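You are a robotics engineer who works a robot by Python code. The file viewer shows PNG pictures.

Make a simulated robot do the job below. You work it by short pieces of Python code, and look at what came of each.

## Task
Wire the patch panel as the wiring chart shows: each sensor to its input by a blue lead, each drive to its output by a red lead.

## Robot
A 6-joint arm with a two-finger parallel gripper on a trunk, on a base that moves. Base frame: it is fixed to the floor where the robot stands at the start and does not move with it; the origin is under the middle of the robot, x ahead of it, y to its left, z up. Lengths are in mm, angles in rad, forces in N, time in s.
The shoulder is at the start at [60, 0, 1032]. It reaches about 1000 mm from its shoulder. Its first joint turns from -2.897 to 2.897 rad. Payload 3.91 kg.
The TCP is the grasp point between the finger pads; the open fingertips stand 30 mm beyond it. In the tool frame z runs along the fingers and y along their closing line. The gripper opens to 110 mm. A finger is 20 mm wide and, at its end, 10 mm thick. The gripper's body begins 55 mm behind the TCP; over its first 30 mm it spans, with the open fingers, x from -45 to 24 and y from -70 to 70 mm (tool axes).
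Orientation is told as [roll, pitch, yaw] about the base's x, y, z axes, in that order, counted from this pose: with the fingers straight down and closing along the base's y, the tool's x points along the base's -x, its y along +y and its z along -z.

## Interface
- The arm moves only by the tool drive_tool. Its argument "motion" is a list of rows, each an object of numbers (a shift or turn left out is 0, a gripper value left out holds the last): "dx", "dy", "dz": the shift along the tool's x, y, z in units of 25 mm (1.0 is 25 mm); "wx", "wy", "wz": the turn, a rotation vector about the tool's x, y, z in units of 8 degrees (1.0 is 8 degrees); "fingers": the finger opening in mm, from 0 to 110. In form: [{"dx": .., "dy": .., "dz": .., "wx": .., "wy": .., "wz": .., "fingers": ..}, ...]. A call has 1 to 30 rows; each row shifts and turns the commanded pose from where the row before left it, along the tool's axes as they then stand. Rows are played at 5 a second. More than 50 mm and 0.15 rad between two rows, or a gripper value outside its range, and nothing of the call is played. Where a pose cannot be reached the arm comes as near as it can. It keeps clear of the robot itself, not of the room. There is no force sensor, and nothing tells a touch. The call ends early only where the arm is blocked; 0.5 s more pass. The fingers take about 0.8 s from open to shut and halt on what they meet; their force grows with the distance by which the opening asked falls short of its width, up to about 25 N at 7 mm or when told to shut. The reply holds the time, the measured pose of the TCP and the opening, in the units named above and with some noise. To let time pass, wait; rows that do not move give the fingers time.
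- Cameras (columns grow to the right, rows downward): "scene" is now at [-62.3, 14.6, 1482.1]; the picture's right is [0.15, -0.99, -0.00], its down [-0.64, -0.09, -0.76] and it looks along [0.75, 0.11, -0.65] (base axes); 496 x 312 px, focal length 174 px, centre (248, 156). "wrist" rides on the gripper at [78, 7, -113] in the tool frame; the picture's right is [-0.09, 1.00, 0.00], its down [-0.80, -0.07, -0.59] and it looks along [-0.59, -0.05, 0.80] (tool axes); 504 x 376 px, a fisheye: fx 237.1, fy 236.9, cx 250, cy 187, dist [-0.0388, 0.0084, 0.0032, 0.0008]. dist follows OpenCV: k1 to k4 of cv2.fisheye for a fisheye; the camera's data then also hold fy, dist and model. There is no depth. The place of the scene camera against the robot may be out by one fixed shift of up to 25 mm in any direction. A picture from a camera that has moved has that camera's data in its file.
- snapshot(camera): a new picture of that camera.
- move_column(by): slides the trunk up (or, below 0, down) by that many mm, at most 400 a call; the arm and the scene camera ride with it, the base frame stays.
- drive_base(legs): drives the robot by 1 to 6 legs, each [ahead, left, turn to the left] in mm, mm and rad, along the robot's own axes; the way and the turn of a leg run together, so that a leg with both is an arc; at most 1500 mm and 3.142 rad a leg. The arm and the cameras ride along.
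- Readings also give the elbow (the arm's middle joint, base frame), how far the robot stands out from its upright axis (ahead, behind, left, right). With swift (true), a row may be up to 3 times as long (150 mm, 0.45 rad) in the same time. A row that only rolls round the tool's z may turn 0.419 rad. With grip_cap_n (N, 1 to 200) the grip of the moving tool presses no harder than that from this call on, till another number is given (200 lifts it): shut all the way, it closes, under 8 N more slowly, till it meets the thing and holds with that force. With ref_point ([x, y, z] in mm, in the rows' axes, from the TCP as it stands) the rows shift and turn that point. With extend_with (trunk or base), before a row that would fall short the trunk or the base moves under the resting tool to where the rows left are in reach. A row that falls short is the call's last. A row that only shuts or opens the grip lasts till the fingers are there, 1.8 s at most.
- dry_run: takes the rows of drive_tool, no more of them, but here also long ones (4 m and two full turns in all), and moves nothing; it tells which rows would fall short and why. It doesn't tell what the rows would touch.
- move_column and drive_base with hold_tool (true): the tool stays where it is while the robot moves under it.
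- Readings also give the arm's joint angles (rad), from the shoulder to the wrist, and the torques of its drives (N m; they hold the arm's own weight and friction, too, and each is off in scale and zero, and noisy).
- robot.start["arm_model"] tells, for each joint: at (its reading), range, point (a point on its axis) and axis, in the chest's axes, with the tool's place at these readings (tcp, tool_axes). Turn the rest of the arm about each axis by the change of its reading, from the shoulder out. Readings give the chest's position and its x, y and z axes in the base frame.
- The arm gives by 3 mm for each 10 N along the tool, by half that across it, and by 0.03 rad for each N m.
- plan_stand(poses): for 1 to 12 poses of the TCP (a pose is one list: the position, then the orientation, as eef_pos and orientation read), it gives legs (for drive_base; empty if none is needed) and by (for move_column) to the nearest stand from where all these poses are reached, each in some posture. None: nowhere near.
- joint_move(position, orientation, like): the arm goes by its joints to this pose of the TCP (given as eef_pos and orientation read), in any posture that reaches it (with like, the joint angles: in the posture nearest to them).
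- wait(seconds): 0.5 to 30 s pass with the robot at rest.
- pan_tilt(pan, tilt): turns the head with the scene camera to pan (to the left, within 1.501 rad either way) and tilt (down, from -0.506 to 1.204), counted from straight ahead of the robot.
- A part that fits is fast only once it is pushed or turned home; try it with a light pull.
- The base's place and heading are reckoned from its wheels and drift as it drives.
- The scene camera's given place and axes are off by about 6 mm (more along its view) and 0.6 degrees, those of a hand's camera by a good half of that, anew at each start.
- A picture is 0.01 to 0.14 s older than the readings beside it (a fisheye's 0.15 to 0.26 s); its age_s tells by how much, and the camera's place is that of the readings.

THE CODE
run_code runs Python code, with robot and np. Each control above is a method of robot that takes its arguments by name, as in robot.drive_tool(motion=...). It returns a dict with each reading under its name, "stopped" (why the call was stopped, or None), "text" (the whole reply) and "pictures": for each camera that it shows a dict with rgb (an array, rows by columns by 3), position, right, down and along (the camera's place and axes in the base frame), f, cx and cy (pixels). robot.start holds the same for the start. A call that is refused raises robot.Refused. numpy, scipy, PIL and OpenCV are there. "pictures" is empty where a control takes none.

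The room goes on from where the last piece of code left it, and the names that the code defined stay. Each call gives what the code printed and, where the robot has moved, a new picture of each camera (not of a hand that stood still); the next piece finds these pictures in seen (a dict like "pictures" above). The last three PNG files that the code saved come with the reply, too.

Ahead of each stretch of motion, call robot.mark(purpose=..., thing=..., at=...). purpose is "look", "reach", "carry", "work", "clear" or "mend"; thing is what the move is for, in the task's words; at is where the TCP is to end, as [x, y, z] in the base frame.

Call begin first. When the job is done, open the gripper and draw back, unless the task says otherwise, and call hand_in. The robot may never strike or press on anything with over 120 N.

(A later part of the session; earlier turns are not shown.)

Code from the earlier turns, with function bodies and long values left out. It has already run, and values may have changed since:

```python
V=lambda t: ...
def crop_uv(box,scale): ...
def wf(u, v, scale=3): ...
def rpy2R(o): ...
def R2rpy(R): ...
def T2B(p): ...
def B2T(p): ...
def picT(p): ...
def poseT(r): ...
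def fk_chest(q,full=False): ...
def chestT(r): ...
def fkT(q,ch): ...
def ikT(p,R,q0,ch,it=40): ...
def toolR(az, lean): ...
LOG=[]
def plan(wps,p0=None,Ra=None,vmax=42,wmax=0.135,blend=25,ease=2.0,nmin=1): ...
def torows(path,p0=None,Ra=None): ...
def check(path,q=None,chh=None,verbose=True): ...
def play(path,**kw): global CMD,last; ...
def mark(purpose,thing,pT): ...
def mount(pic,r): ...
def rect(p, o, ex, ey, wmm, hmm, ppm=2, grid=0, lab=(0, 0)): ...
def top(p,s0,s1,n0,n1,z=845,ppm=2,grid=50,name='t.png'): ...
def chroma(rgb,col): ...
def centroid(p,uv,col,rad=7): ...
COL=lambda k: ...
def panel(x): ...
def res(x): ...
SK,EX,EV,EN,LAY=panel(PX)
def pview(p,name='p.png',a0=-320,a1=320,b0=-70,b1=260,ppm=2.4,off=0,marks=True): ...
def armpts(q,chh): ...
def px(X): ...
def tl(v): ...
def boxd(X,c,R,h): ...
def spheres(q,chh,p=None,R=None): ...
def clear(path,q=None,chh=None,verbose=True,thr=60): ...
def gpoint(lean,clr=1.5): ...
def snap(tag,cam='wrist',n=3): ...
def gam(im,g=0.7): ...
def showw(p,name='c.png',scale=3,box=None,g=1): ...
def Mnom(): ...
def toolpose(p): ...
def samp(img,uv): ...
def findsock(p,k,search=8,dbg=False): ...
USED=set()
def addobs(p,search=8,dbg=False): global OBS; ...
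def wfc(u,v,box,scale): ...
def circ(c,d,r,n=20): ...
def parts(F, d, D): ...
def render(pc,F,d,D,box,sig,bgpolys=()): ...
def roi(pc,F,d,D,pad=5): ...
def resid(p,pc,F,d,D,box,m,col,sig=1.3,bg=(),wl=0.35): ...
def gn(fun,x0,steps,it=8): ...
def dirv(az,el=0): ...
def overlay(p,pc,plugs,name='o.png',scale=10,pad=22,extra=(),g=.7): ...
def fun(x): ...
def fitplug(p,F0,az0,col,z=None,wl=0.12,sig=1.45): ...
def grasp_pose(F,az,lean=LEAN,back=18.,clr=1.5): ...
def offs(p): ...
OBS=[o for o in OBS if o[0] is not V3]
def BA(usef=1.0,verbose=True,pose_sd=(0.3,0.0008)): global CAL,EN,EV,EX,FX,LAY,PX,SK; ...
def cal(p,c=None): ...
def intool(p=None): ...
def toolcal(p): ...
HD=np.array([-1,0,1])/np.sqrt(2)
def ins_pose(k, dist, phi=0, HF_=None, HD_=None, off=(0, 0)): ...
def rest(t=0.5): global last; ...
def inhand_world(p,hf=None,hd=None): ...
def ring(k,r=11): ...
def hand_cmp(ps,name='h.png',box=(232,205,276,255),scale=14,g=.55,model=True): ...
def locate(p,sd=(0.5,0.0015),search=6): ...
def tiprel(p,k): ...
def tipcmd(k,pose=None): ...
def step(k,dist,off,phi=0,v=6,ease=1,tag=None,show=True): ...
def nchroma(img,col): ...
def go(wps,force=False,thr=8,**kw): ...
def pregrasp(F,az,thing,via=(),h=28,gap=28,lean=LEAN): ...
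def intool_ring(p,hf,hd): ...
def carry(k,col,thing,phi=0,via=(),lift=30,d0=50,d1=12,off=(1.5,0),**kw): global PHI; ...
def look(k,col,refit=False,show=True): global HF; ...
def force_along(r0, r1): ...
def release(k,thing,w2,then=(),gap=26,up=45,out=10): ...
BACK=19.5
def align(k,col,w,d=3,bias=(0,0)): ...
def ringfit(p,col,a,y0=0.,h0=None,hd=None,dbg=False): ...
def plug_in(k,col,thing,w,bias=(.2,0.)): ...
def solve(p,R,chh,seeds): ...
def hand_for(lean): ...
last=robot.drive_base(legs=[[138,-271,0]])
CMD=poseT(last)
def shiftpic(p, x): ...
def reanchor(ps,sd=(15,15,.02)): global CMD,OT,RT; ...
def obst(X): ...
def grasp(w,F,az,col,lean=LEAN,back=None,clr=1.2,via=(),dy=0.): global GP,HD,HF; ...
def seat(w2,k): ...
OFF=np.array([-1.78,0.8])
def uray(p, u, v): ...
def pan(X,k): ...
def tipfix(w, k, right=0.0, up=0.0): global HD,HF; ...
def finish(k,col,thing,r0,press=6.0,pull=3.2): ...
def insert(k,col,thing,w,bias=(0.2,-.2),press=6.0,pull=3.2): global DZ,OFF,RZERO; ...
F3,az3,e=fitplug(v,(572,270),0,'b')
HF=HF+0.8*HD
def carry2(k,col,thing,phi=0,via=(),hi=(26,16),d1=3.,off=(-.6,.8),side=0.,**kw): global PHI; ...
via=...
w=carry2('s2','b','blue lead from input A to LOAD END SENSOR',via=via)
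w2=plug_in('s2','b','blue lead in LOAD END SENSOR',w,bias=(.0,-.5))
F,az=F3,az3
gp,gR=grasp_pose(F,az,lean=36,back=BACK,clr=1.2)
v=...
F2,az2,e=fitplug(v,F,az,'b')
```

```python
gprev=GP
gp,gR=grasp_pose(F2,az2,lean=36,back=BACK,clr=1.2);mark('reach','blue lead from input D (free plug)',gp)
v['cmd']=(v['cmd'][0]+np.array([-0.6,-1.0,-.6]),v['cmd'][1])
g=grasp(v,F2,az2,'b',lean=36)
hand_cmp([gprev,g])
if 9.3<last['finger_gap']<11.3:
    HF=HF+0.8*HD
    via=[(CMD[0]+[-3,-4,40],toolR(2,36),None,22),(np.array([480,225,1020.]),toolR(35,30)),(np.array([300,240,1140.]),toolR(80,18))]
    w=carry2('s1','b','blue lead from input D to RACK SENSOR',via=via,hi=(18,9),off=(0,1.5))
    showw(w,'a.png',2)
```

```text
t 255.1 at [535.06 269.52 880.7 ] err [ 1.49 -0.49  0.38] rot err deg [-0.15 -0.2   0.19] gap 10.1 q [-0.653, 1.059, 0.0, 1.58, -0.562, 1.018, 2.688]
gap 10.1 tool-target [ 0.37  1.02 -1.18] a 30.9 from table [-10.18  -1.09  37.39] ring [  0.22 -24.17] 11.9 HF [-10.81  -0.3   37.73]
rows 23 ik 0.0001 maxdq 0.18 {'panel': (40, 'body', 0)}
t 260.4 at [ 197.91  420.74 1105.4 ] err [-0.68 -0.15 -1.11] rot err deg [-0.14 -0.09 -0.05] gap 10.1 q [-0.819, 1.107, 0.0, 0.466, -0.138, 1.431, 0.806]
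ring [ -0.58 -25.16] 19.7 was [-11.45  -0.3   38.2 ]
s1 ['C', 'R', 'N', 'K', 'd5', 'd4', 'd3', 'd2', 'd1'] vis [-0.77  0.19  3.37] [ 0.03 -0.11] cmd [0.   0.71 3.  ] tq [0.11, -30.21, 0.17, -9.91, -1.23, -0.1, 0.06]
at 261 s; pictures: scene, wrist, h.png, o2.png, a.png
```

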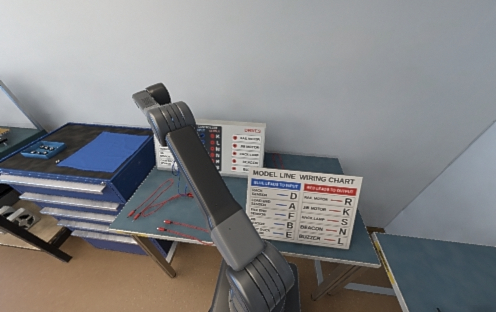

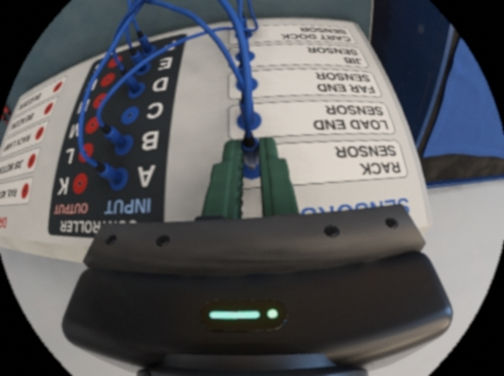

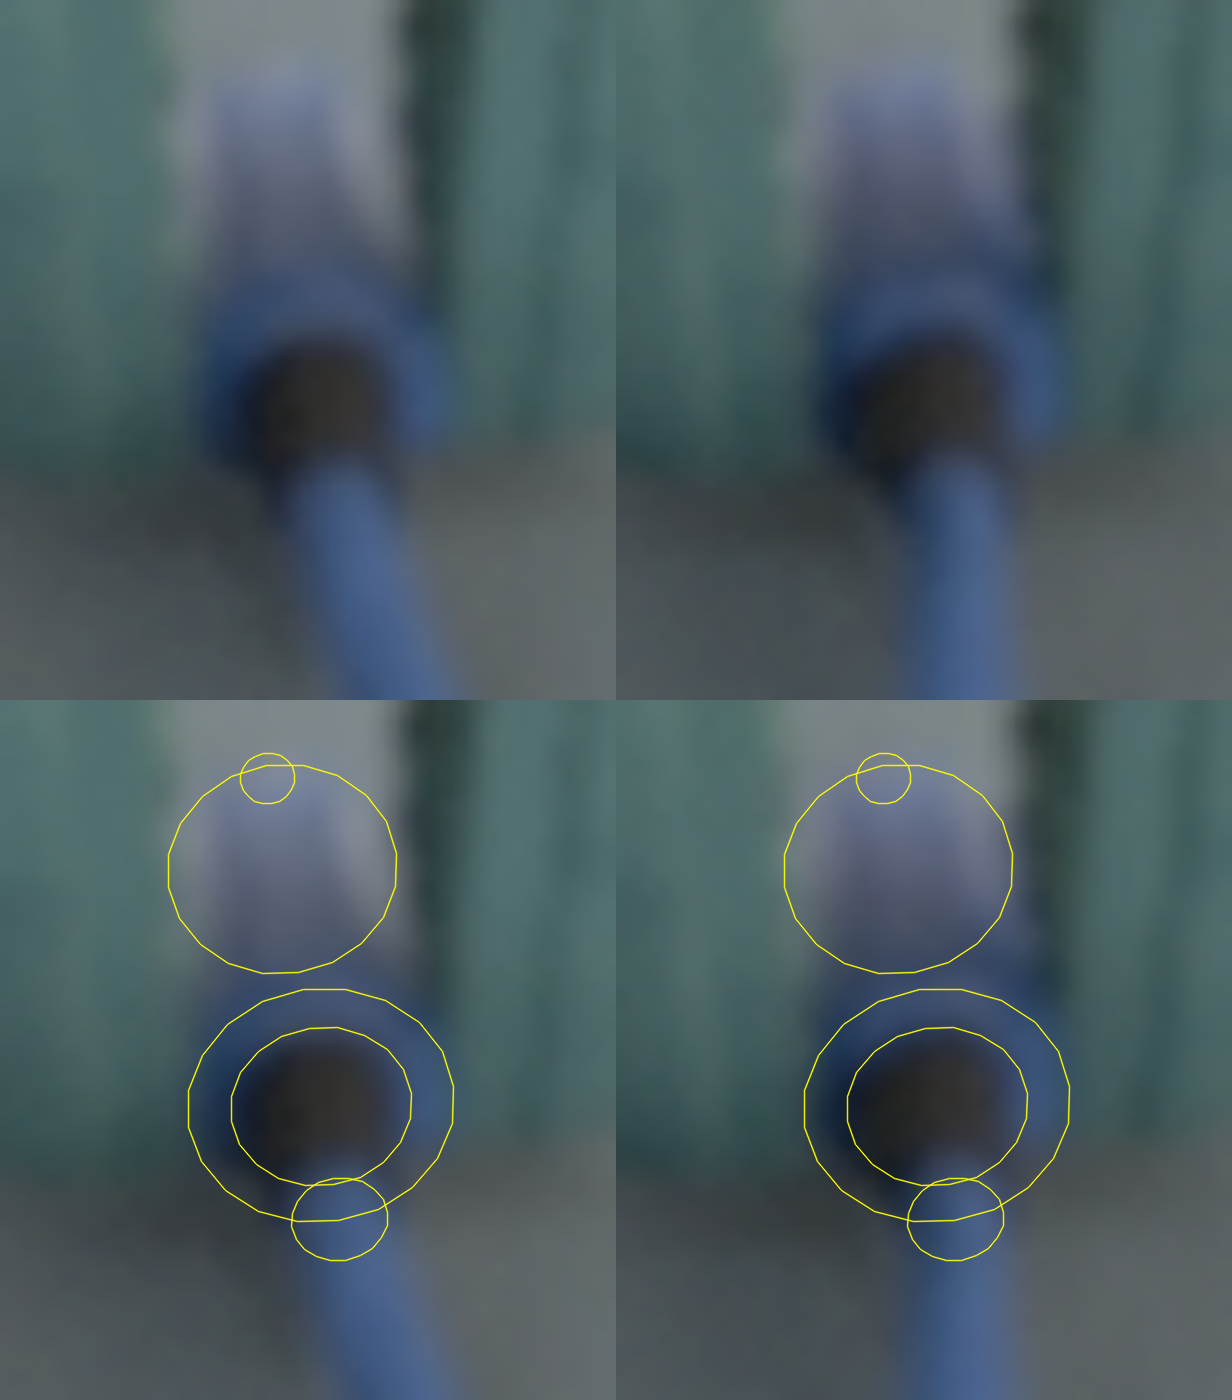

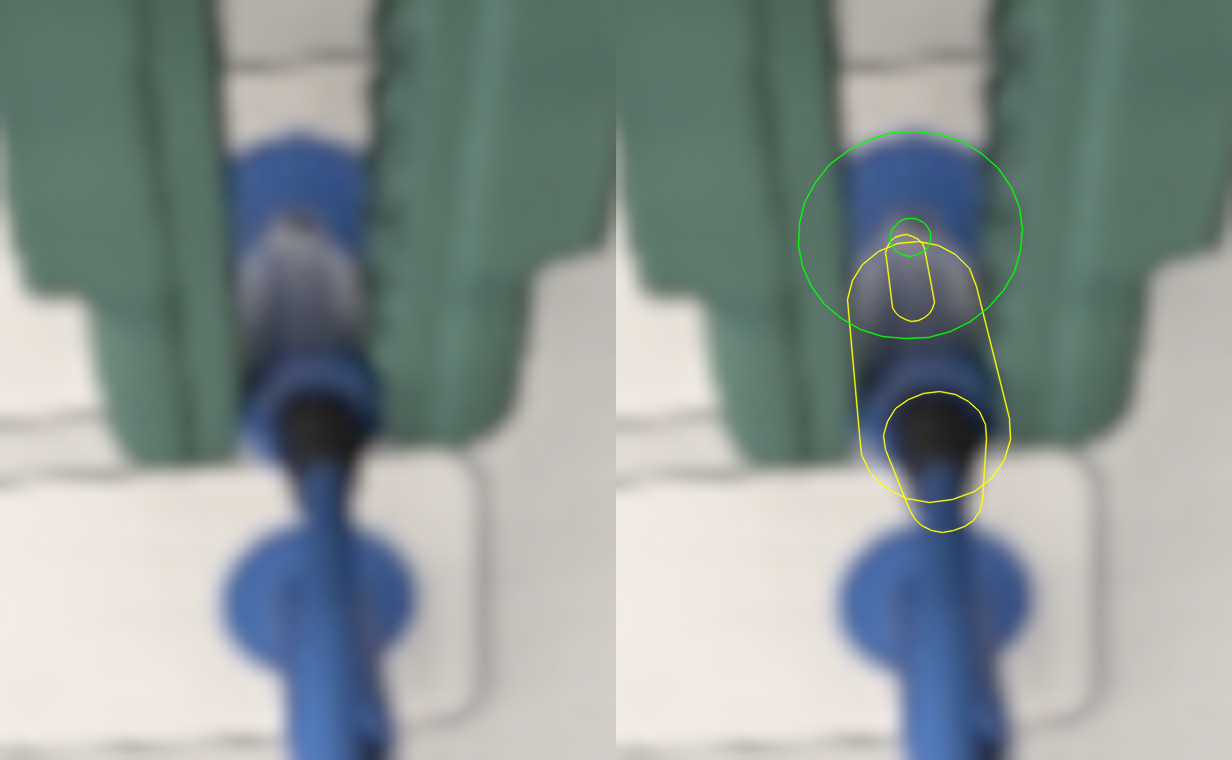

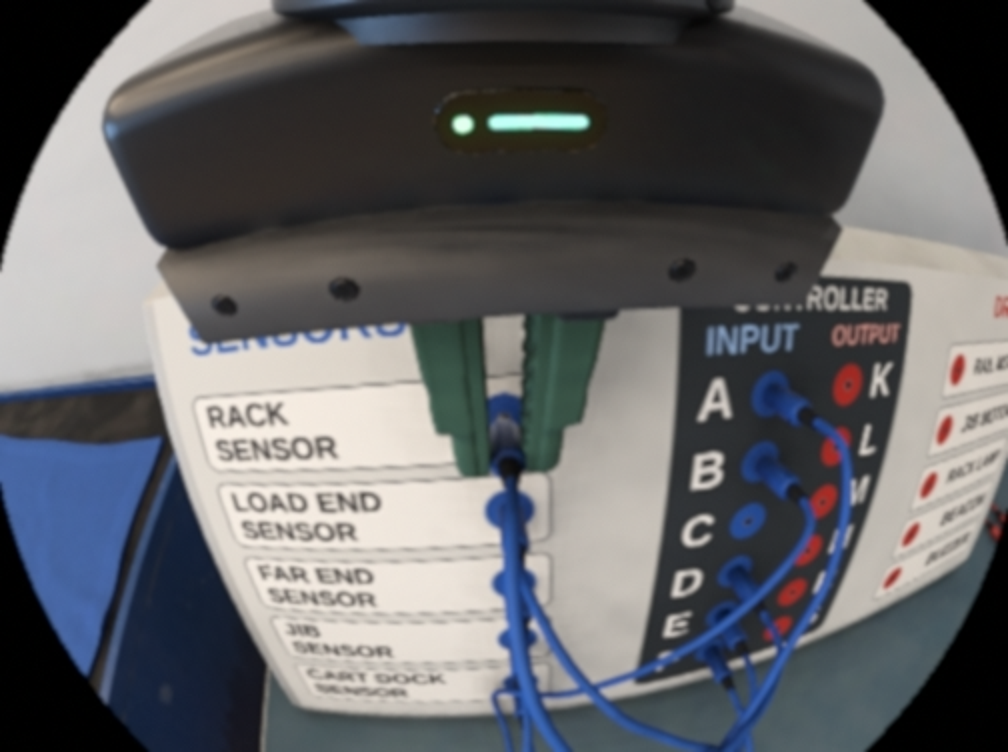

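```python
w2=plug_in('s1','b','blue lead in RACK SENSOR',w,bias=(.0,-.7))
ws=[p for p in LOG if p['tag']=='s2'][-1]
overlay(ws,cal(ws),[(SK[k],-EN) for k in 'ABDEF'],'o.png',7,8)
```

```text
t 262.2 at [ 198.93  428.09 1101.4 ] err [-0.39 -2.74  0.49] rot err deg [-0.2   0.13  0.17] gap 10.0 q [-0.808, 1.129, 0.0, 0.438, -0.133, 1.436, 0.796]
 half way: force 4.1 meas [ 0.19 -1.04 -5.6 ]
t 263.3 at [ 198.65  436.32 1098.4 ] err [-0.63 -4.94  2.33] rot err deg [-0.37 -0.09  0.12] gap 10.0 q [-0.801, 1.161, 0.0, 0.382, -0.129, 1.464, 0.784]
 pressed: force 8.9 meas [  0.12  -0.43 -14.25]
t 263.8 at [ 198.67  436.68 1098.3 ] err [-0.59 -7.3   3.5 ] rot err deg [-0.6   0.02  0.2 ] gap 10.0 q [-0.798, 1.168, 0.0, 0.37, -0.127, 1.471, 0.78]
 pressed more: force 15.7 meas [  0.03  -0.54 -14.52]
t 264.6 at [ 198.92  436.24 1098.  ] err [-0.38  1.31 -1.01] rot err deg [0.15 0.36 0.21] gap 10.0 q [-0.803, 1.141, 0.0, 0.421, -0.134, 1.433, 0.789]
s1 ['C', 'R', 'K', 'd4', 'd3', 'd2', 'd1'] vis [  0.13  -1.14 -13.46] [-0.31  0.3 ] cmd [  0.77  -0.18 -12.89] tq [-0.63, -31.29, -0.05, -7.8, -0.97, 1.43, 0.11]
 pulled: force -7.1 depth -13.5 seat -11.9
at 265 s; pictures: scene, wrist, o2.png, o.png
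```

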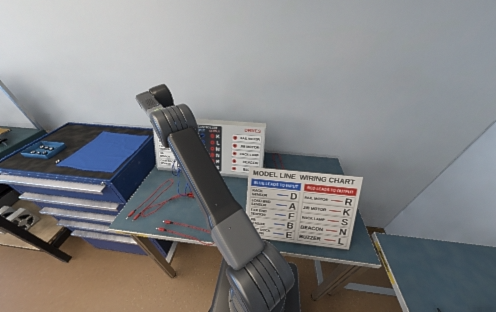

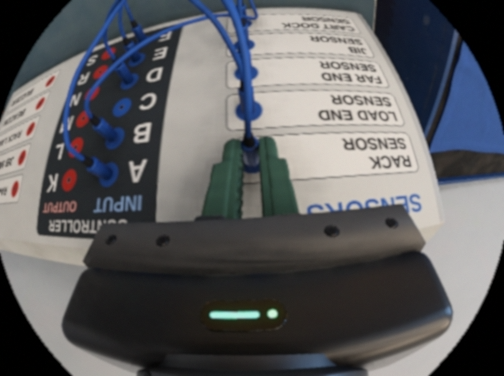

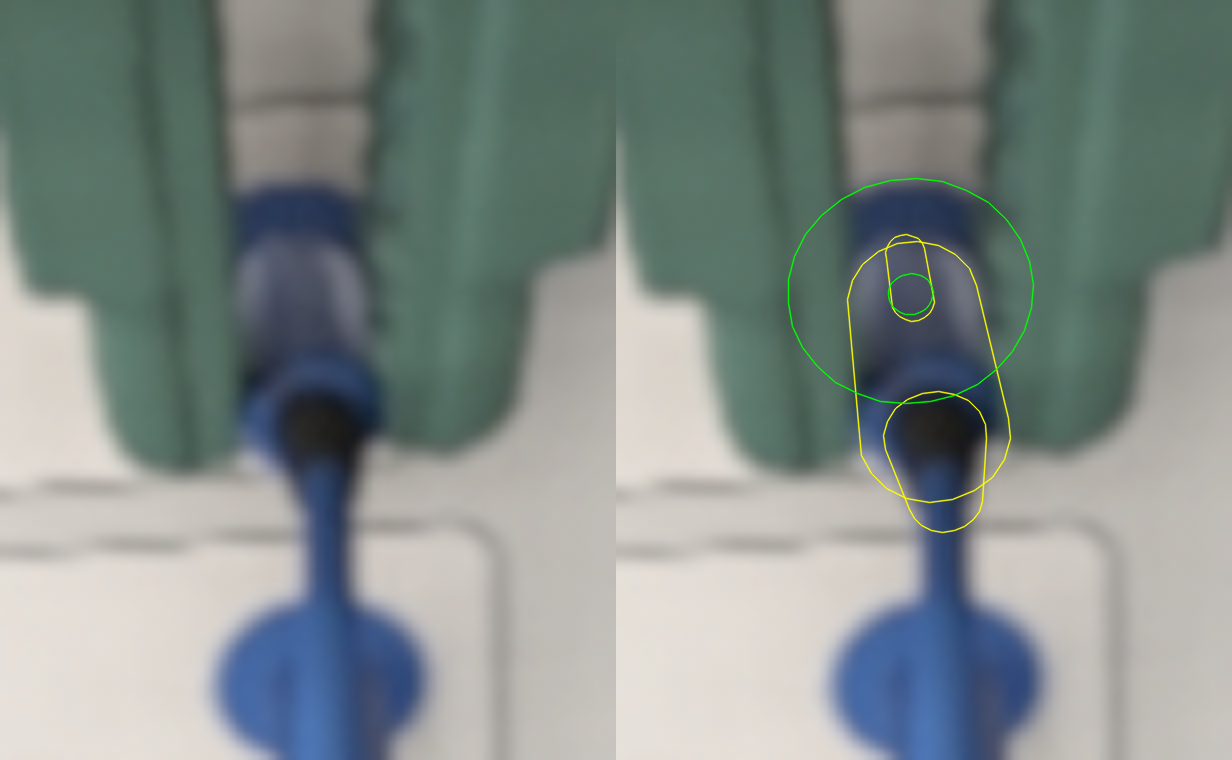

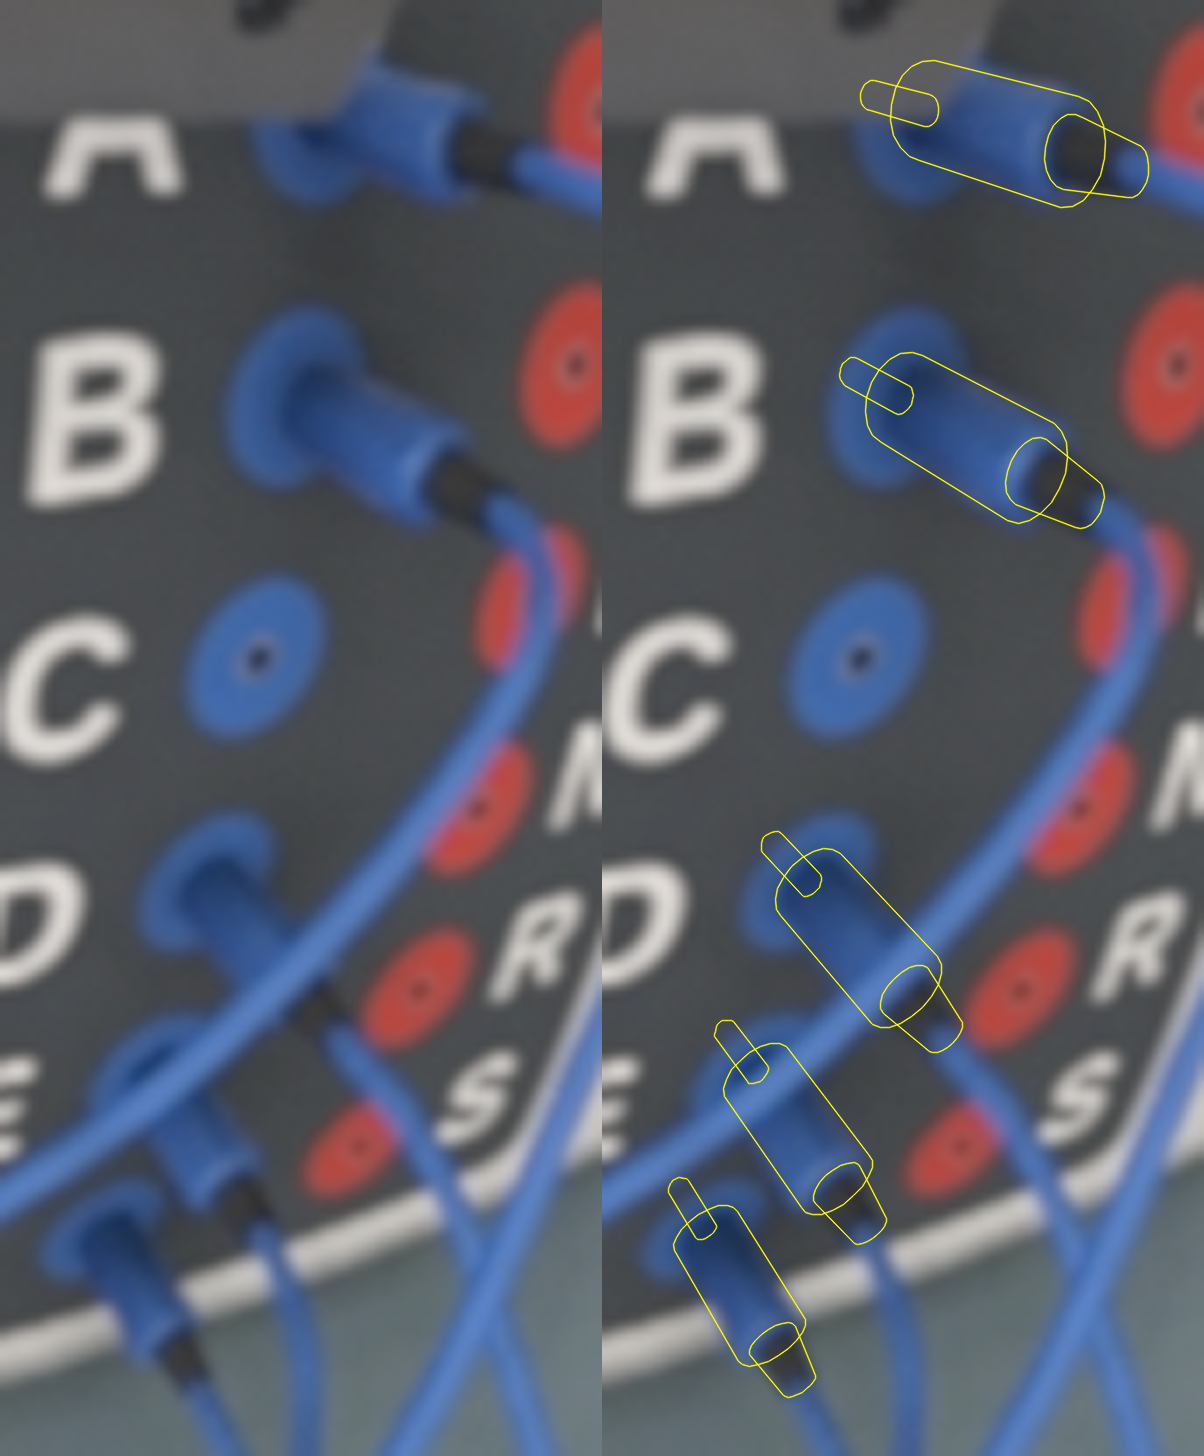

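```python
print({k:pan(SK[k],'S')[:2].round(1).tolist() for k in SK})
chh=chestT(last)
def handpts(gap=10):
    P=[]
    for z in np.arange(-55,30.1,3):
        th=10 if z>12 else 15+(12-z)*0.13;hw=10 if z>12 else 10+(12-z)*.08
        for x in (-hw,0,hw):
            for y in (gap/2,gap/2+th/2,gap/2+th): P+=[(x,y,z,0),(x,-y,z,0)]
    for z in np.arange(-130,-54,5):
        for x in np.linspace(-45,24,8):
            for y in np.linspace(-70,70,21): P.append((x,y,z,1))
    return np.array(P)
def plugclear(k,phi,used,gap=10,d=-13.5,off=(0,0),L=38):
    p,R=ins_pose(k,d,phi,off=off);P=handpts(gap);X=p+P[:,:3]@R.T;out={}
    for u in used:
        if u==k: continue
        Y=X-SK[u];a=Y@EN;r=np.hypot(Y@EX,Y@EV);dd=np.hypot(np.maximum(r-6,0),np.maximum(a-L,0));j=dd.argmin()
        if dd[j]<20: out[u]=(round(dd[j],1),'body' if P[j,3] else 'finger')
    return out,round(((X-SK[k])@EN)[P[:,3]==1].min()),round(X[:,2].min()-850)
used=set(USED)|{'s1'}
for k,phis in (('S',(15,22,30)),('d3',(0,10)),('R',(15,22,30)),('d1',(0,10)),('N',(15,22,30)),('d4',(55,65,75)),('L',(10,22)),('d5',(55,65,75)),('K',(0,10,22)),('d2',(55,65,75))):
    for phi in phis:
        p,R=ins_pose(k,-13.5,phi);q,e=ikT(p,R,[-0.5,1.0,0,1.0,0.2,1.0,.3],chh,100);X,rad,nm=spheres(q,chh,p,R)
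        print(k,phi,plugclear(k,phi,used,22),q,round(e,4),{kk:(round((d-rad).min()),nm[(d-rad).argmin()]) for kk,d in obst(X).items() if (d-rad).min()<50 and kk!='panel'})
    used.add(k)
```

```text
{'F': [-54.1, -0.0], 'E': [-54.1, 35.0], 'D': [-54.1, 70.1], 'C': [-54.1, 105.1], 'B': [-54.1, 140.1], 'A': [-54.1, 175.1], 'S': [0.0, 0.0], 'R': [-0.0, 35.0], 'N': [0.0, 70.1], 'M': [0.0, 105.1], 'L': [-0.0, 140.1], 'K': [0.0, 175.1], 's5': [-176.7, 2.7], 'd5': [122.5, 2.7], 's4': [-176.7, 45.8], 'd4': [122.5, 45.8], 's3': [-176.7, 89.0], 'd3': [122.5, 89.0], 's2': [-176.7, 132.1], 'd2': [122.5, 132.1], 's1': [-176.7, 175.3], 'd1': [122.5, 175.3]}
S 15 ({'B': (np.float64(13.3), 'body')}, 27, 55) [-0.6   0.91  0.    1.38  0.12  0.56  0.62] 0.0001 {}
S 22 ({}, 27, 53) [-0.57  0.9   0.    1.4   0.31  0.51  0.5 ] 0.0001 {}
S 30 ({}, 27, 51) [-0.52  0.89  0.    1.41  0.56  0.48  0.31] 0.0 {}
d3 0 ({}, 27, 140) [-0.45  0.79  0.    1.35 -0.1   0.83  0.49] 0.0 {}
d3 10 ({}, 27, 137) [-0.39  0.77  0.    1.36  0.09  0.78  0.41] 0.0 {}
R 15 ({'A': (np.float64(13.3), 'body'), 'B': (np.float64(3.5), 'body')}, 27, 87) [-0.59  0.87  0.    1.33  0.12  0.65  0.62] 0.0 {}
R 22 ({'d3': (np.float64(17.7), 'body'), 'B': (np.float64(15.2), 'body')}, 27, 84) [-0.55  0.86  0.    1.35  0.28  0.59  0.52] 0.0 {}
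R 30 ({'d3': (np.float64(3.4), 'body')}, 27, 82) [-0.51  0.85  0.    1.37  0.5   0.55  0.38] 0.0002 {}
d1 0 ({}, 27, 218) [-0.42  0.76  0.    1.14 -0.08  1.06  0.44] 0.0 {}
d1 10 ({}, 27, 215) [-0.37  0.74  0.    1.16  0.08  1.01  0.4 ] 0.0 {}
N 15 ({'A': (np.float64(3.5), 'body'), 'd1': (np.float64(19.6), 'body')}, 27, 118) [-0.57  0.85  0.    1.27  0.11  0.74  0.62] 0.0 {}
N 22 ({'A': (np.float64(15.2), 'body'), 'd1': (np.float64(15.6), 'body')}, 27, 116) [-0.54  0.83  0.    1.29  0.25  0.68  0.54] 0.0 {}
N 30 ({}, 27, 114) [-0.5   0.82  0.    1.32  0.45  0.62  0.43] 0.0 {}
d4 55 ({'d3': (np.float64(1.4), 'finger')}, 27, 87) [-0.09  0.84  0.    1.48  1.24  0.74 -0.34] 0.0001 {'strut': (43, 'wrist')}
d4 65 ({'d3': (np.float64(5.6), 'finger')}, 27, 84) [-0.03  0.88  0.    1.51  1.45  0.83 -0.48] 0.0 {'strut': (20, 'wrist')}
d4 75 ({'d3': (np.float64(8.9), 'finger')}, 27, 68) [ 0.02  0.94  0.    1.54  1.64  0.93 -0.58] 0.0 {'strut': (5, 'wrist')}
L 10 ({}, 27, 183) [-0.57  0.83  0.    1.1   0.02  0.97  0.63] 0.0 {}
L 22 ({}, 27, 180) [-0.51  0.79  0.    1.15  0.22  0.85  0.57] 0.0 {}
d5 55 ({'d4': (np.float64(1.4), 'finger')}, 27, 47) [-0.08  0.91  0.    1.52  1.35  0.72 -0.5 ] 0.0 {'strut': (18, 'wrist')}
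d5 65 ({'d4': (np.float64(5.6), 'finger')}, 27, 45) [-0.02  0.96  0.    1.55  1.55  0.83 -0.63] 0.0 {'chart': (44, 'forearm'), 'strut': (1, 'wrist'), 'table': (47, 'body')}
d5 75 ({'d4': (np.float64(8.9), 'finger')}, 27, 29) [ 0.03  1.02  0.    1.57  1.71  0.95 -0.72] 0.0 {'chart': (24, 'forearm'), 'strut': (-13, 'wrist'), 'table': (29, 'body')}
K 0 ({}, 27, 218) [-0.6   0.86  0.    0.96 -0.11  1.16  0.62] 0.0 {}
K 10 ({}, 27, 215) [-0.56  0.82  0.    1.01  0.03  1.06  0.62] 0.0 {}
K 22 ({}, 27, 212) [-0.5   0.79  0.    1.07  0.21  0.95  0.59] 0.0 {}
d2 55 ({'d1': (np.float64(1.4), 'finger'), 'd3': (np.float64(19.1), 'finger')}, 27, 165) [-0.11  0.75  0.    1.36  1.04  0.82 -0.06] 0.0 {}
d2 65 ({'d1': (np.float64(5.6), 'finger'), 'd3': (np.float64(17.0), 'finger')}, 27, 162) [-0.05  0.77  0.    1.4   1.27  0.86 -0.18] 0.0001 {}
d2 75 ({'d1': (np.float64(8.9), 'finger'), 'd3': (np.float64(16.0), 'finger')}, 27, 147) [-0.    0.81  0.    1.44  1.48  0.92 -0.3 ] 0.0 {}
at 265 s; pictures: none, as the robot has not moved
```

```python
views=[(i,p['position'].round()) for i,p in enumerate(LOG) if p['tag'] in('view','pre','drv','lift') and p['cam']=='wrist']
print(views)
pa=[p for p in LOG if p['tag']=='view'][-2];pb_=[p for p in LOG if p['tag']=='view'][-1]
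def hitz(p,u,v,z):
    o,r=uray(p,u,v);return o+r*(z-o[2])/r[2]
print(hitz(pa,812/2.5,490/2.5,853),hitz(pa,975/2.5,560/2.5,853),hitz(pa,750/2.5,552/2.5,850),hitz(pa,992/2.5,655/2.5,850))
g0=hitz(pa,812/2.5,490/2.5,853)
o,r=uray(pa,862/2.5,392/2.5);print(o+r*(g0[0]-o[0])/r[0])
showw(pa,'a.png',7,box=(280,130,440,280),g=.8)
showw(pb_,'b.png',5,box=(230,110,460,260),g=.8)
```

```text
[(19, array([334.,  83., 935.])), (23, array([ 294.,   85., 1084.])), (24, array([ 294.,   85., 1084.])), (26, array([319., 165., 932.])), (32, array([ 415.,   44., 1121.])), (41, array([ 477.,   79., 1038.])), (42, array([476., 115., 932.])), (48, array([ 472.,  128., 1220.])), (49, array([ 745.,  260., 1305.])), (50, array([955., 487., 963.])), (52, array([ 930.,  307., 1291.])), (53, array([ 897.,  217., 1523.])), (55, array([ 513.,   63., 1527.])), (63, array([ 320.,  115., 1169.])), (64, array([336., 210., 949.])), (71, array([307., 204., 997.])), (72, array([309., 230., 945.])), (78, array([917., 354., 989.])), (81, array([ 873.,  218., 1527.])), (86, array([ 327.,  128., 1156.])), (87, array([321., 229., 956.])), (91, array([406., 280., 966.]))]
[691.77 218.66 853.  ] [688.79  74.5  853.  ] [606.79 231.66 850.  ] [609.26  42.14 850.  ]
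[691.77 197.29 952.07]
at 265 s; pictures: a.png, b.png
```

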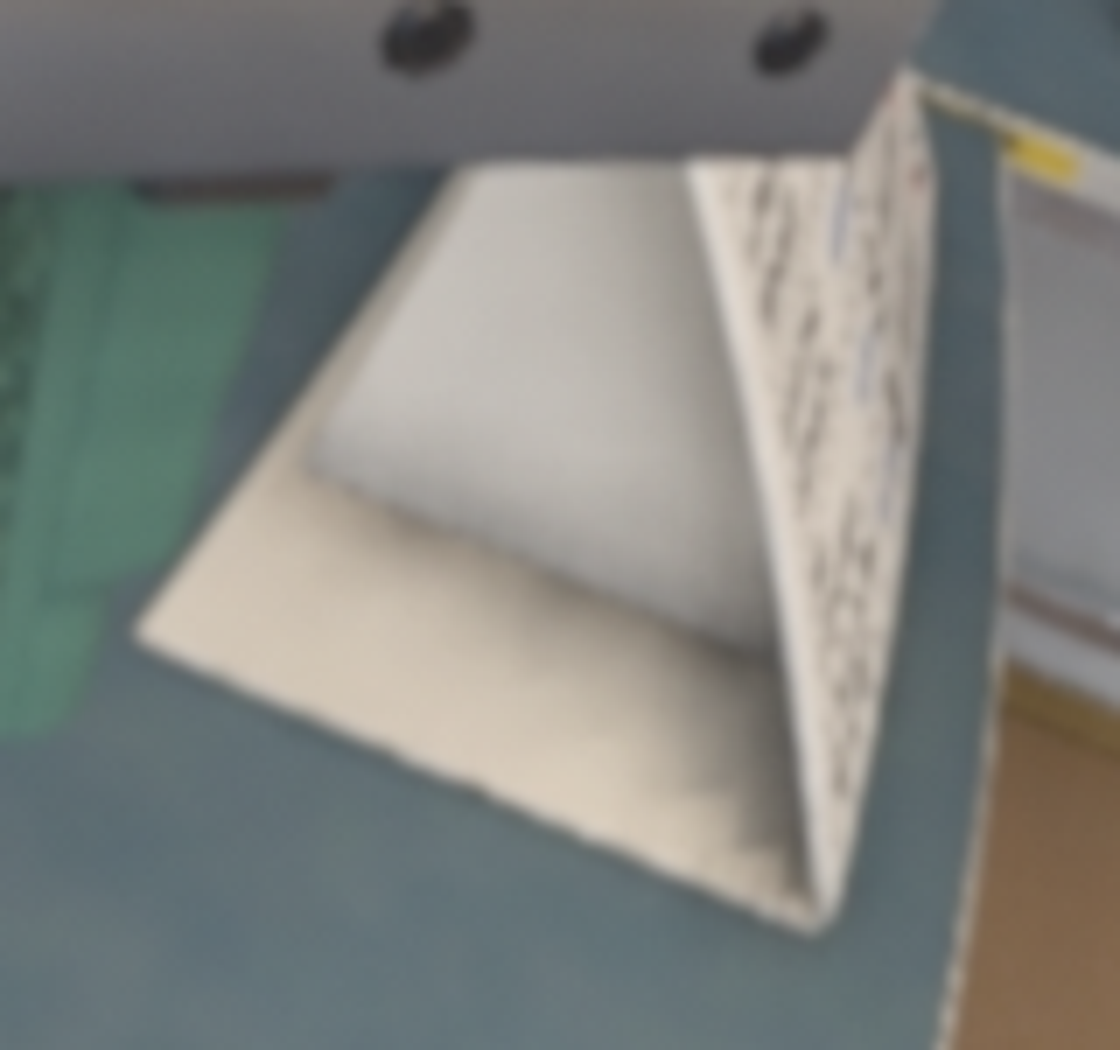

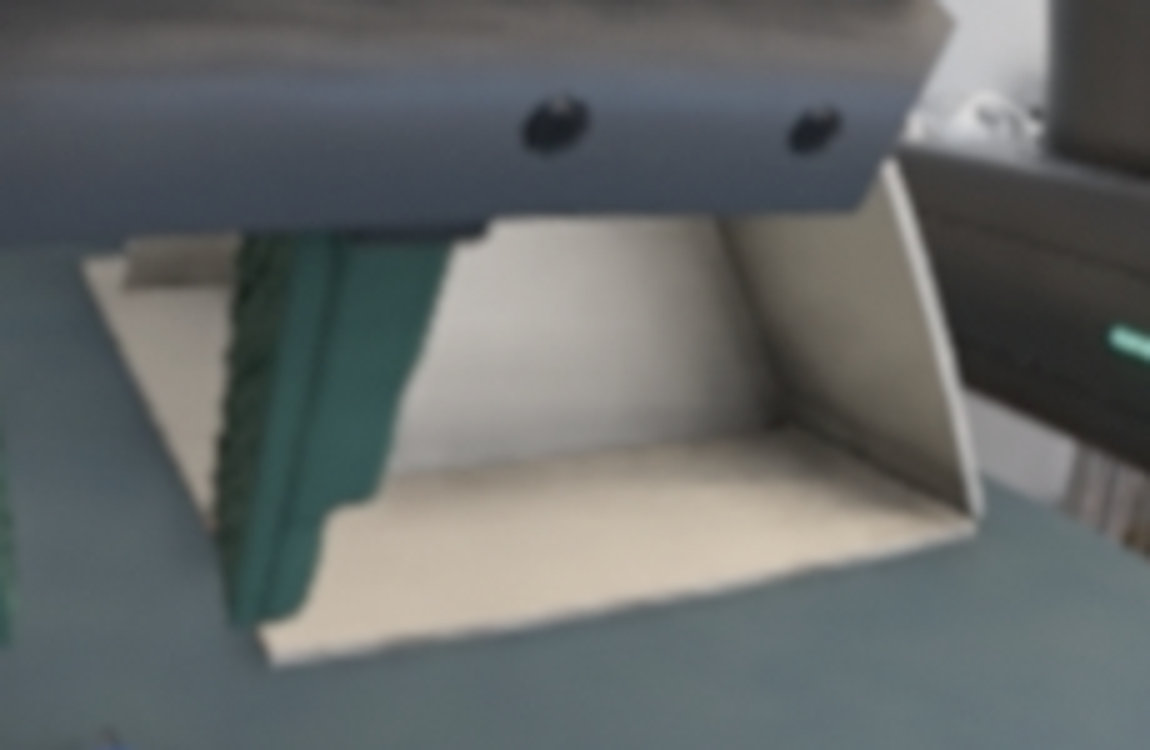

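```python
obst0=obst
def obst(X):
    d=obst0(X);d['strut']=np.maximum(d['strut'],(X[:,1]-(224-0.2*(X[:,2]-850)))*.98);return d
F=np.array([227,15,856.]);az=178
gp,gR=grasp_pose(F,az,lean=36,back=BACK,clr=1.2)
then=[(np.array([210,280,1160.]),toolR(100,15),26),(np.array([250,100,1060.]),toolR(150,25),26),(gp+[4,3,105],toolR(az-3,33),26),(gp+[0,0,55],gR,26,25)]
p1,R1=ins_pose('s1',w2['vis'][2]+DZ,PHI,off=OFF);pb=p1-45*R1[:,2]+10*EN
path=plan([(pb,R1,None,28)]+then+[(gp,gR)],p0=p1,Ra=R1);qs,wst,b=clear(path,thr=100)
if all(x[0]>15 for x in b.values()) and wst<2e-3 and qs[:,5].min()>.25:
    v=release('s1','blue lead in RACK SENSOR',w2,then=then)
    F2,az2,e=fitplug(v,F,az,'r');print(F2,az2,e)
    overlay(v,cal(v),[(F2,dirv(az2))],'o.png',6,30);showw(v,'a.png',2)
```

```text
rows 21 ik err 0.0002 max dq [0.07 0.1  0.   0.18 0.41 0.12 0.52] 
 qmin [-1.21  0.5   0.    0.42 -0.2   0.2  -2.51] 
 qmax [-0.8   1.13  0.    1.88  1.99  1.47  0.82] 
 qend [-0.97  0.89  0.    1.86  1.99  0.36 -2.51]
 clear {'panel': (56, 'body', 0), 'table': (53, 'cam', 20)}
at 265 s; pictures: none, as the robot has not moved
```

```python
gp,gR=grasp_pose(F,az,lean=36,back=BACK,clr=1.2)
then=[(np.array([210,270,1160.]),toolR(110,22),26),(np.array([245,90,1100.]),toolR(168,35),26),(gp+[2,3,125],toolR(az,36),26,30),(gp+[0,0,55],gR,26,20)]
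path=plan([(pb,R1,None,28)]+then+[(gp,gR)],p0=p1,Ra=R1);qs,wst,b=clear(path,thr=100);print(qs[:,4:].T)
if all(x[0]>15 for x in b.values()) and wst<2e-3 and qs[:,5].min()>.27:
    v=release('s1','blue lead in RACK SENSOR',w2,then=then)
    F2,az2,e=fitplug(v,F,az,'r');print(F2,az2,e)
    overlay(v,cal(v),[(F2,dirv(az2))],'o.png',6,30);showw(v,'a.png',2)
```

```text
rows 24 ik err 0.0002 max dq [0.05 0.11 0.   0.21 0.24 0.14 0.29] 
 qmin [-1.14  0.41  0.    0.42 -0.25  0.27 -2.51] 
 qmax [-0.8   1.13  0.    1.87  1.99  1.47  0.79] 
 qend [-0.97  0.89  0.    1.86  1.99  0.36 -2.51]
 clear {'panel': (56, 'body', 0), 'table': (53, 'cam', 23)}
[[-0.14 -0.14 -0.15 -0.17 -0.21 -0.24 -0.25 -0.23 -0.19 -0.14 -0.06  0.06  0.2   0.35  0.48  0.61  0.78  0.97  1.14  1.31  1.48  1.72  1.92  1.99]
 [ 1.45  1.47  1.43  1.3   1.16  1.04  0.92  0.81  0.71  0.62  0.54  0.48  0.44  0.41  0.38  0.33  0.3   0.28  0.28  0.27  0.28  0.31  0.35  0.36]
 [ 0.79  0.79  0.79  0.77  0.75  0.74  0.69  0.59  0.47  0.32  0.16 -0.05 -0.28 -0.51 -0.69 -0.85 -1.05 -1.28 -1.49 -1.68 -1.89 -2.18 -2.42 -2.51]]
rows 24 ik 0.0002 {}
t 271.2 at [258.49  11.25 937.2 ] err [ 0.9  -2.68  0.85] rot err deg [ 0.17 -0.37 -0.13] gap 26.1 q [-1.049, 0.726, 0.0, 1.855, 1.585, 0.283, -2.005]
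[216.95  10.26 856.  ] 176.87308322724172 11.796034953403614
at 272 s; pictures: scene, wrist, o.png, a.png
```

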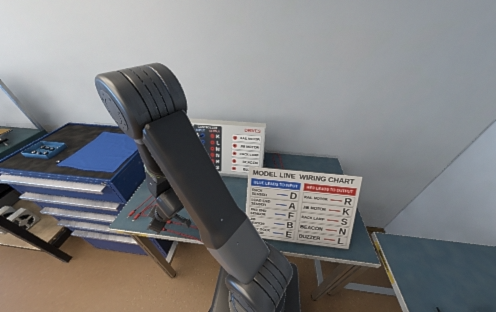

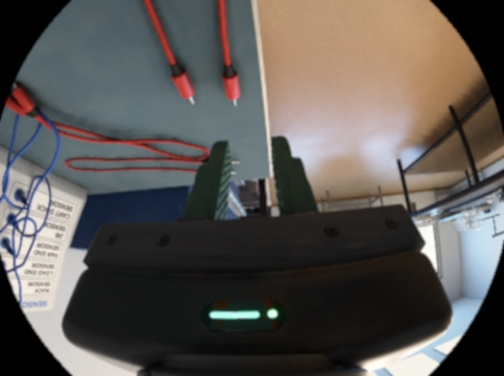

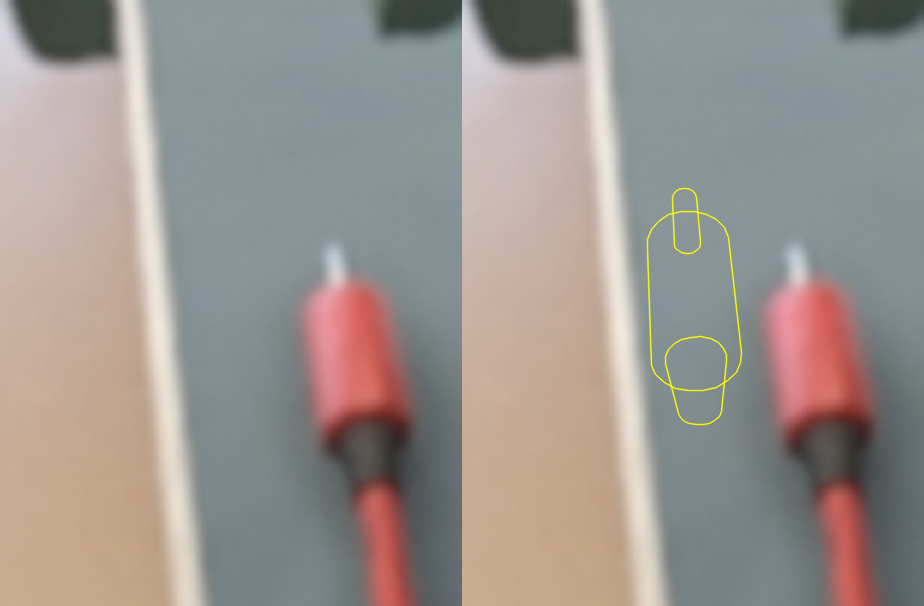

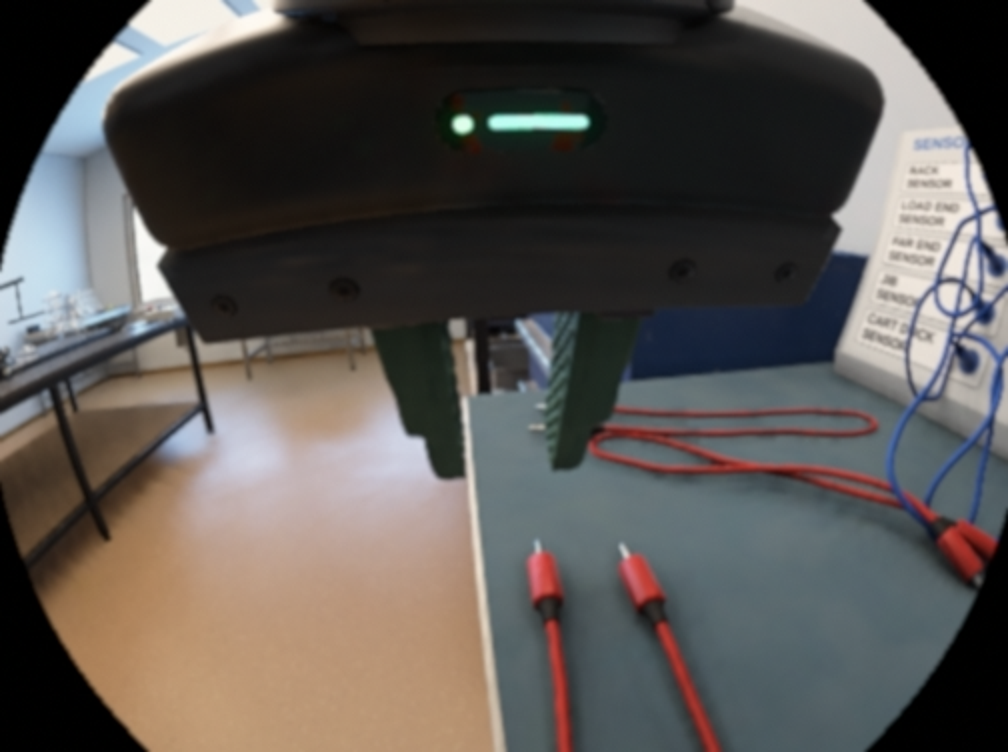

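```python
def fitpx(p,u,v,az,col):
    c=hitz(p,u,v,856.);return fitplug(p,(c+13*dirv(az))[:2],az,col)
F2,az2,e=fitpx(v,545/2,580/2,178,'r');print(F2,az2,e)
Fb,azb,e=fitpx(v,642/2,582/2,180,'r');print(Fb,azb,e)
overlay(v,cal(v),[(F2,dirv(az2)),(Fb,dirv(azb))],'o.png',6,14)
print(v['dpose'],[o[1] for o in OBS if o[0] is v])
```

```text
[234.91  24.71 856.  ] 176.5528229234354 7.606678914308535
[245.67  59.99 856.  ] 178.5909891770152 7.696480784564192
Traceback (most recent call last):
  File "code118", line 6, in <module>
    print(v['dpose'],[o[1] for o in OBS if o[0] is v])
          ~^^^^^^^^^
KeyError: 'dpose'
at 272 s; pictures: o.png
```

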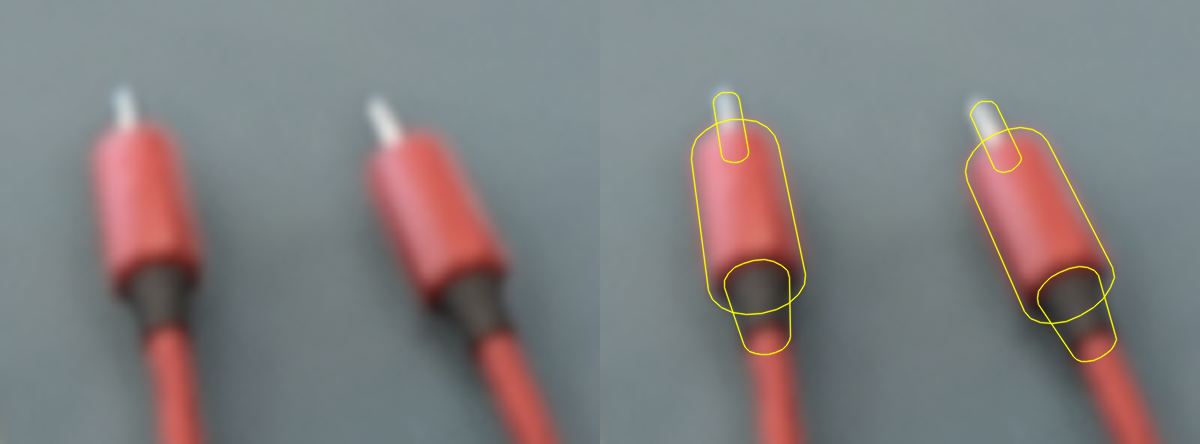

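```python
gprev=GP
gp,gR=grasp_pose(F2,az2,lean=36,back=BACK,clr=1.2);mark('reach','red lead at the front edge (outer plug)',gp)
v['cmd']=(v['cmd'][0]+np.array([0.3,-1.0,0]),v['cmd'][1])
g=grasp(v,F2,az2,'r',lean=36)
hand_cmp([gprev,g])
```

```text
t 274.0 at [265.86  21.38 882.  ] err [ 2.22 -2.6   0.23] rot err deg [ 0.12 -0.37 -0.02] gap 10.1 q [-0.944, 0.89, 0.0, 1.857, 1.988, 0.358, -2.503]
gap 10.1 tool-target [0.8  0.11 1.94] a 32.2 from table [-9.54  0.17 40.49] ring [  0.34 -26.91] 13.7 HF [-10.25  -0.3   40.7 ]
at 275 s; pictures: scene, wrist, h.png
```

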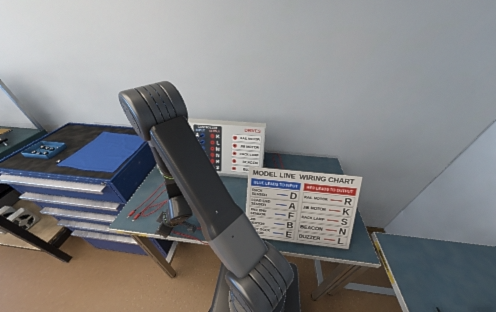

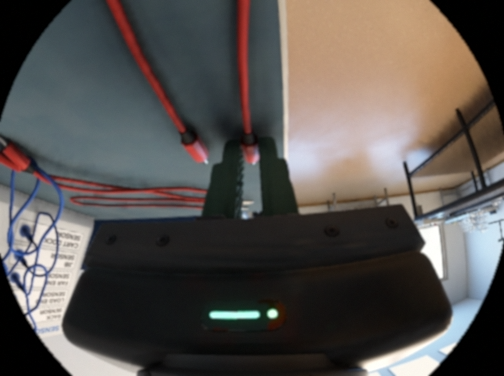

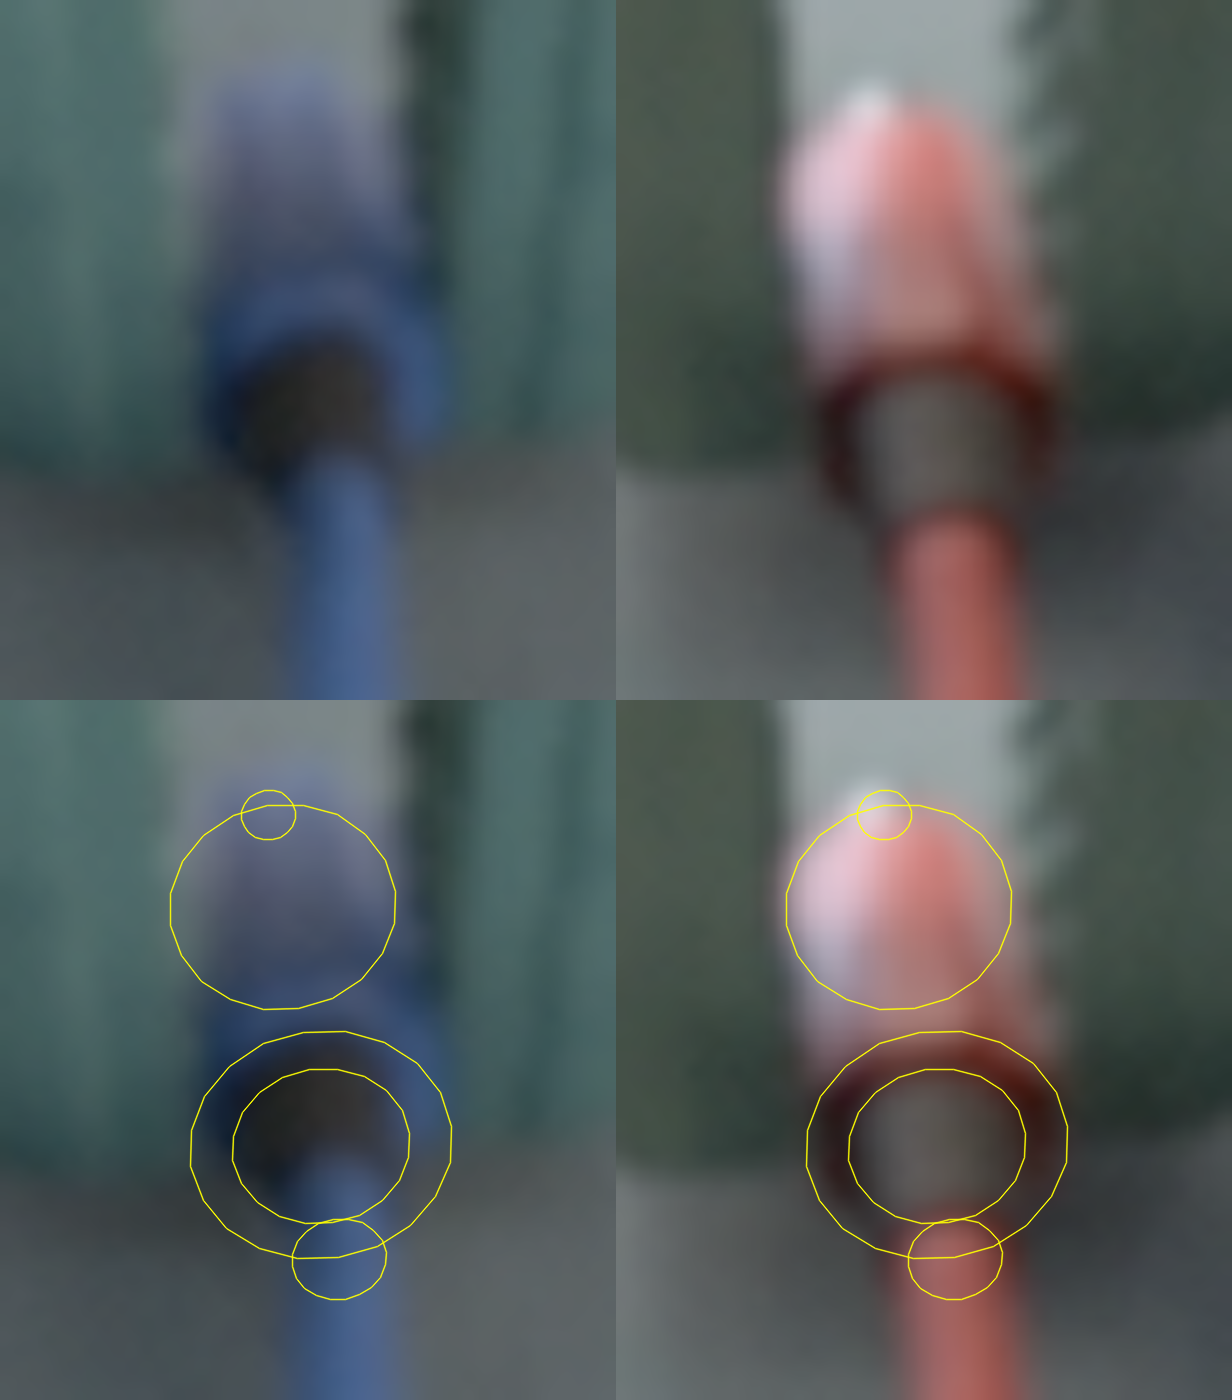

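```python
def preview(wps,**kw):
    path=plan(wps,**kw);qs,wst,b=clear(path,verbose=False)
    print('rows',len(path),'ik',round(wst,4),'maxdq',np.abs(np.diff(qs,axis=0)).max(0),'q6min',qs[:,5].min().round(2),'q7',qs[:,6].min().round(2),qs[:,6].max().round(2),{k:v for k,v in b.items() if v[0]<60});return qs,wst,b
def carry_wps(k,phi,via,hi=(26,16),d1=3.,off=(-.6,.8),side=0.):
    o=np.array(off);return list(via)+[ins_pose(k,48,phi,off=o+[side,hi[0]])+(None,36),ins_pose(k,d1+5,phi,off=o+[side*.5,hi[1]])+(None,20),ins_pose(k,d1,phi,off=o)+(None,9)]
via=[(CMD[0]+[0,5,55],CMD[1],None,16),(np.array([295,85,1060.]),toolR(165,33),None,28),(np.array([405,205,1050.]),toolR(118,22))]
qs,wst,b=preview(carry_wps('S',22,via,hi=(18,6),side=12))
if qs[:,5].min()>.24 and np.abs(np.diff(qs,axis=0)).max()<.4:
    w=carry2('S','r','red lead to output S',phi=22,via=via,hi=(18,6),side=12)
    showw(w,'a.png',2)
```

```text
rows 26 ik 0.0002 maxdq [0.04 0.07 0.   0.07 0.24 0.04 0.29] q6min 0.26 q7 -2.47 0.54 {'panel': (44, 'body', 25), 'table': (58, 'cam', 0)}
rows 26 ik 0.0002 maxdq 0.29 {'panel': (44, 'body', 25)}
t 280.7 at [385.13 346.58 949.  ] err [ 0.15 -0.78  1.17] rot err deg [-0.01 -0.09  0.51] gap 10.1 q [-0.583, 0.866, 0.0, 1.435, 0.302, 0.504, 0.511]
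ring [ -0.31 -28.37] 23.5 was [-10.25  -0.3   40.7 ]
S [] vis [0.35 0.86 4.52] [-0.41 -0.1 ] cmd [-1.07 -0.37  3.  ] tq [0.39, -22.99, 0.06, -6.37, -0.63, -0.32, -0.02]
at 281 s; pictures: scene, wrist, o2.png, a.png
```

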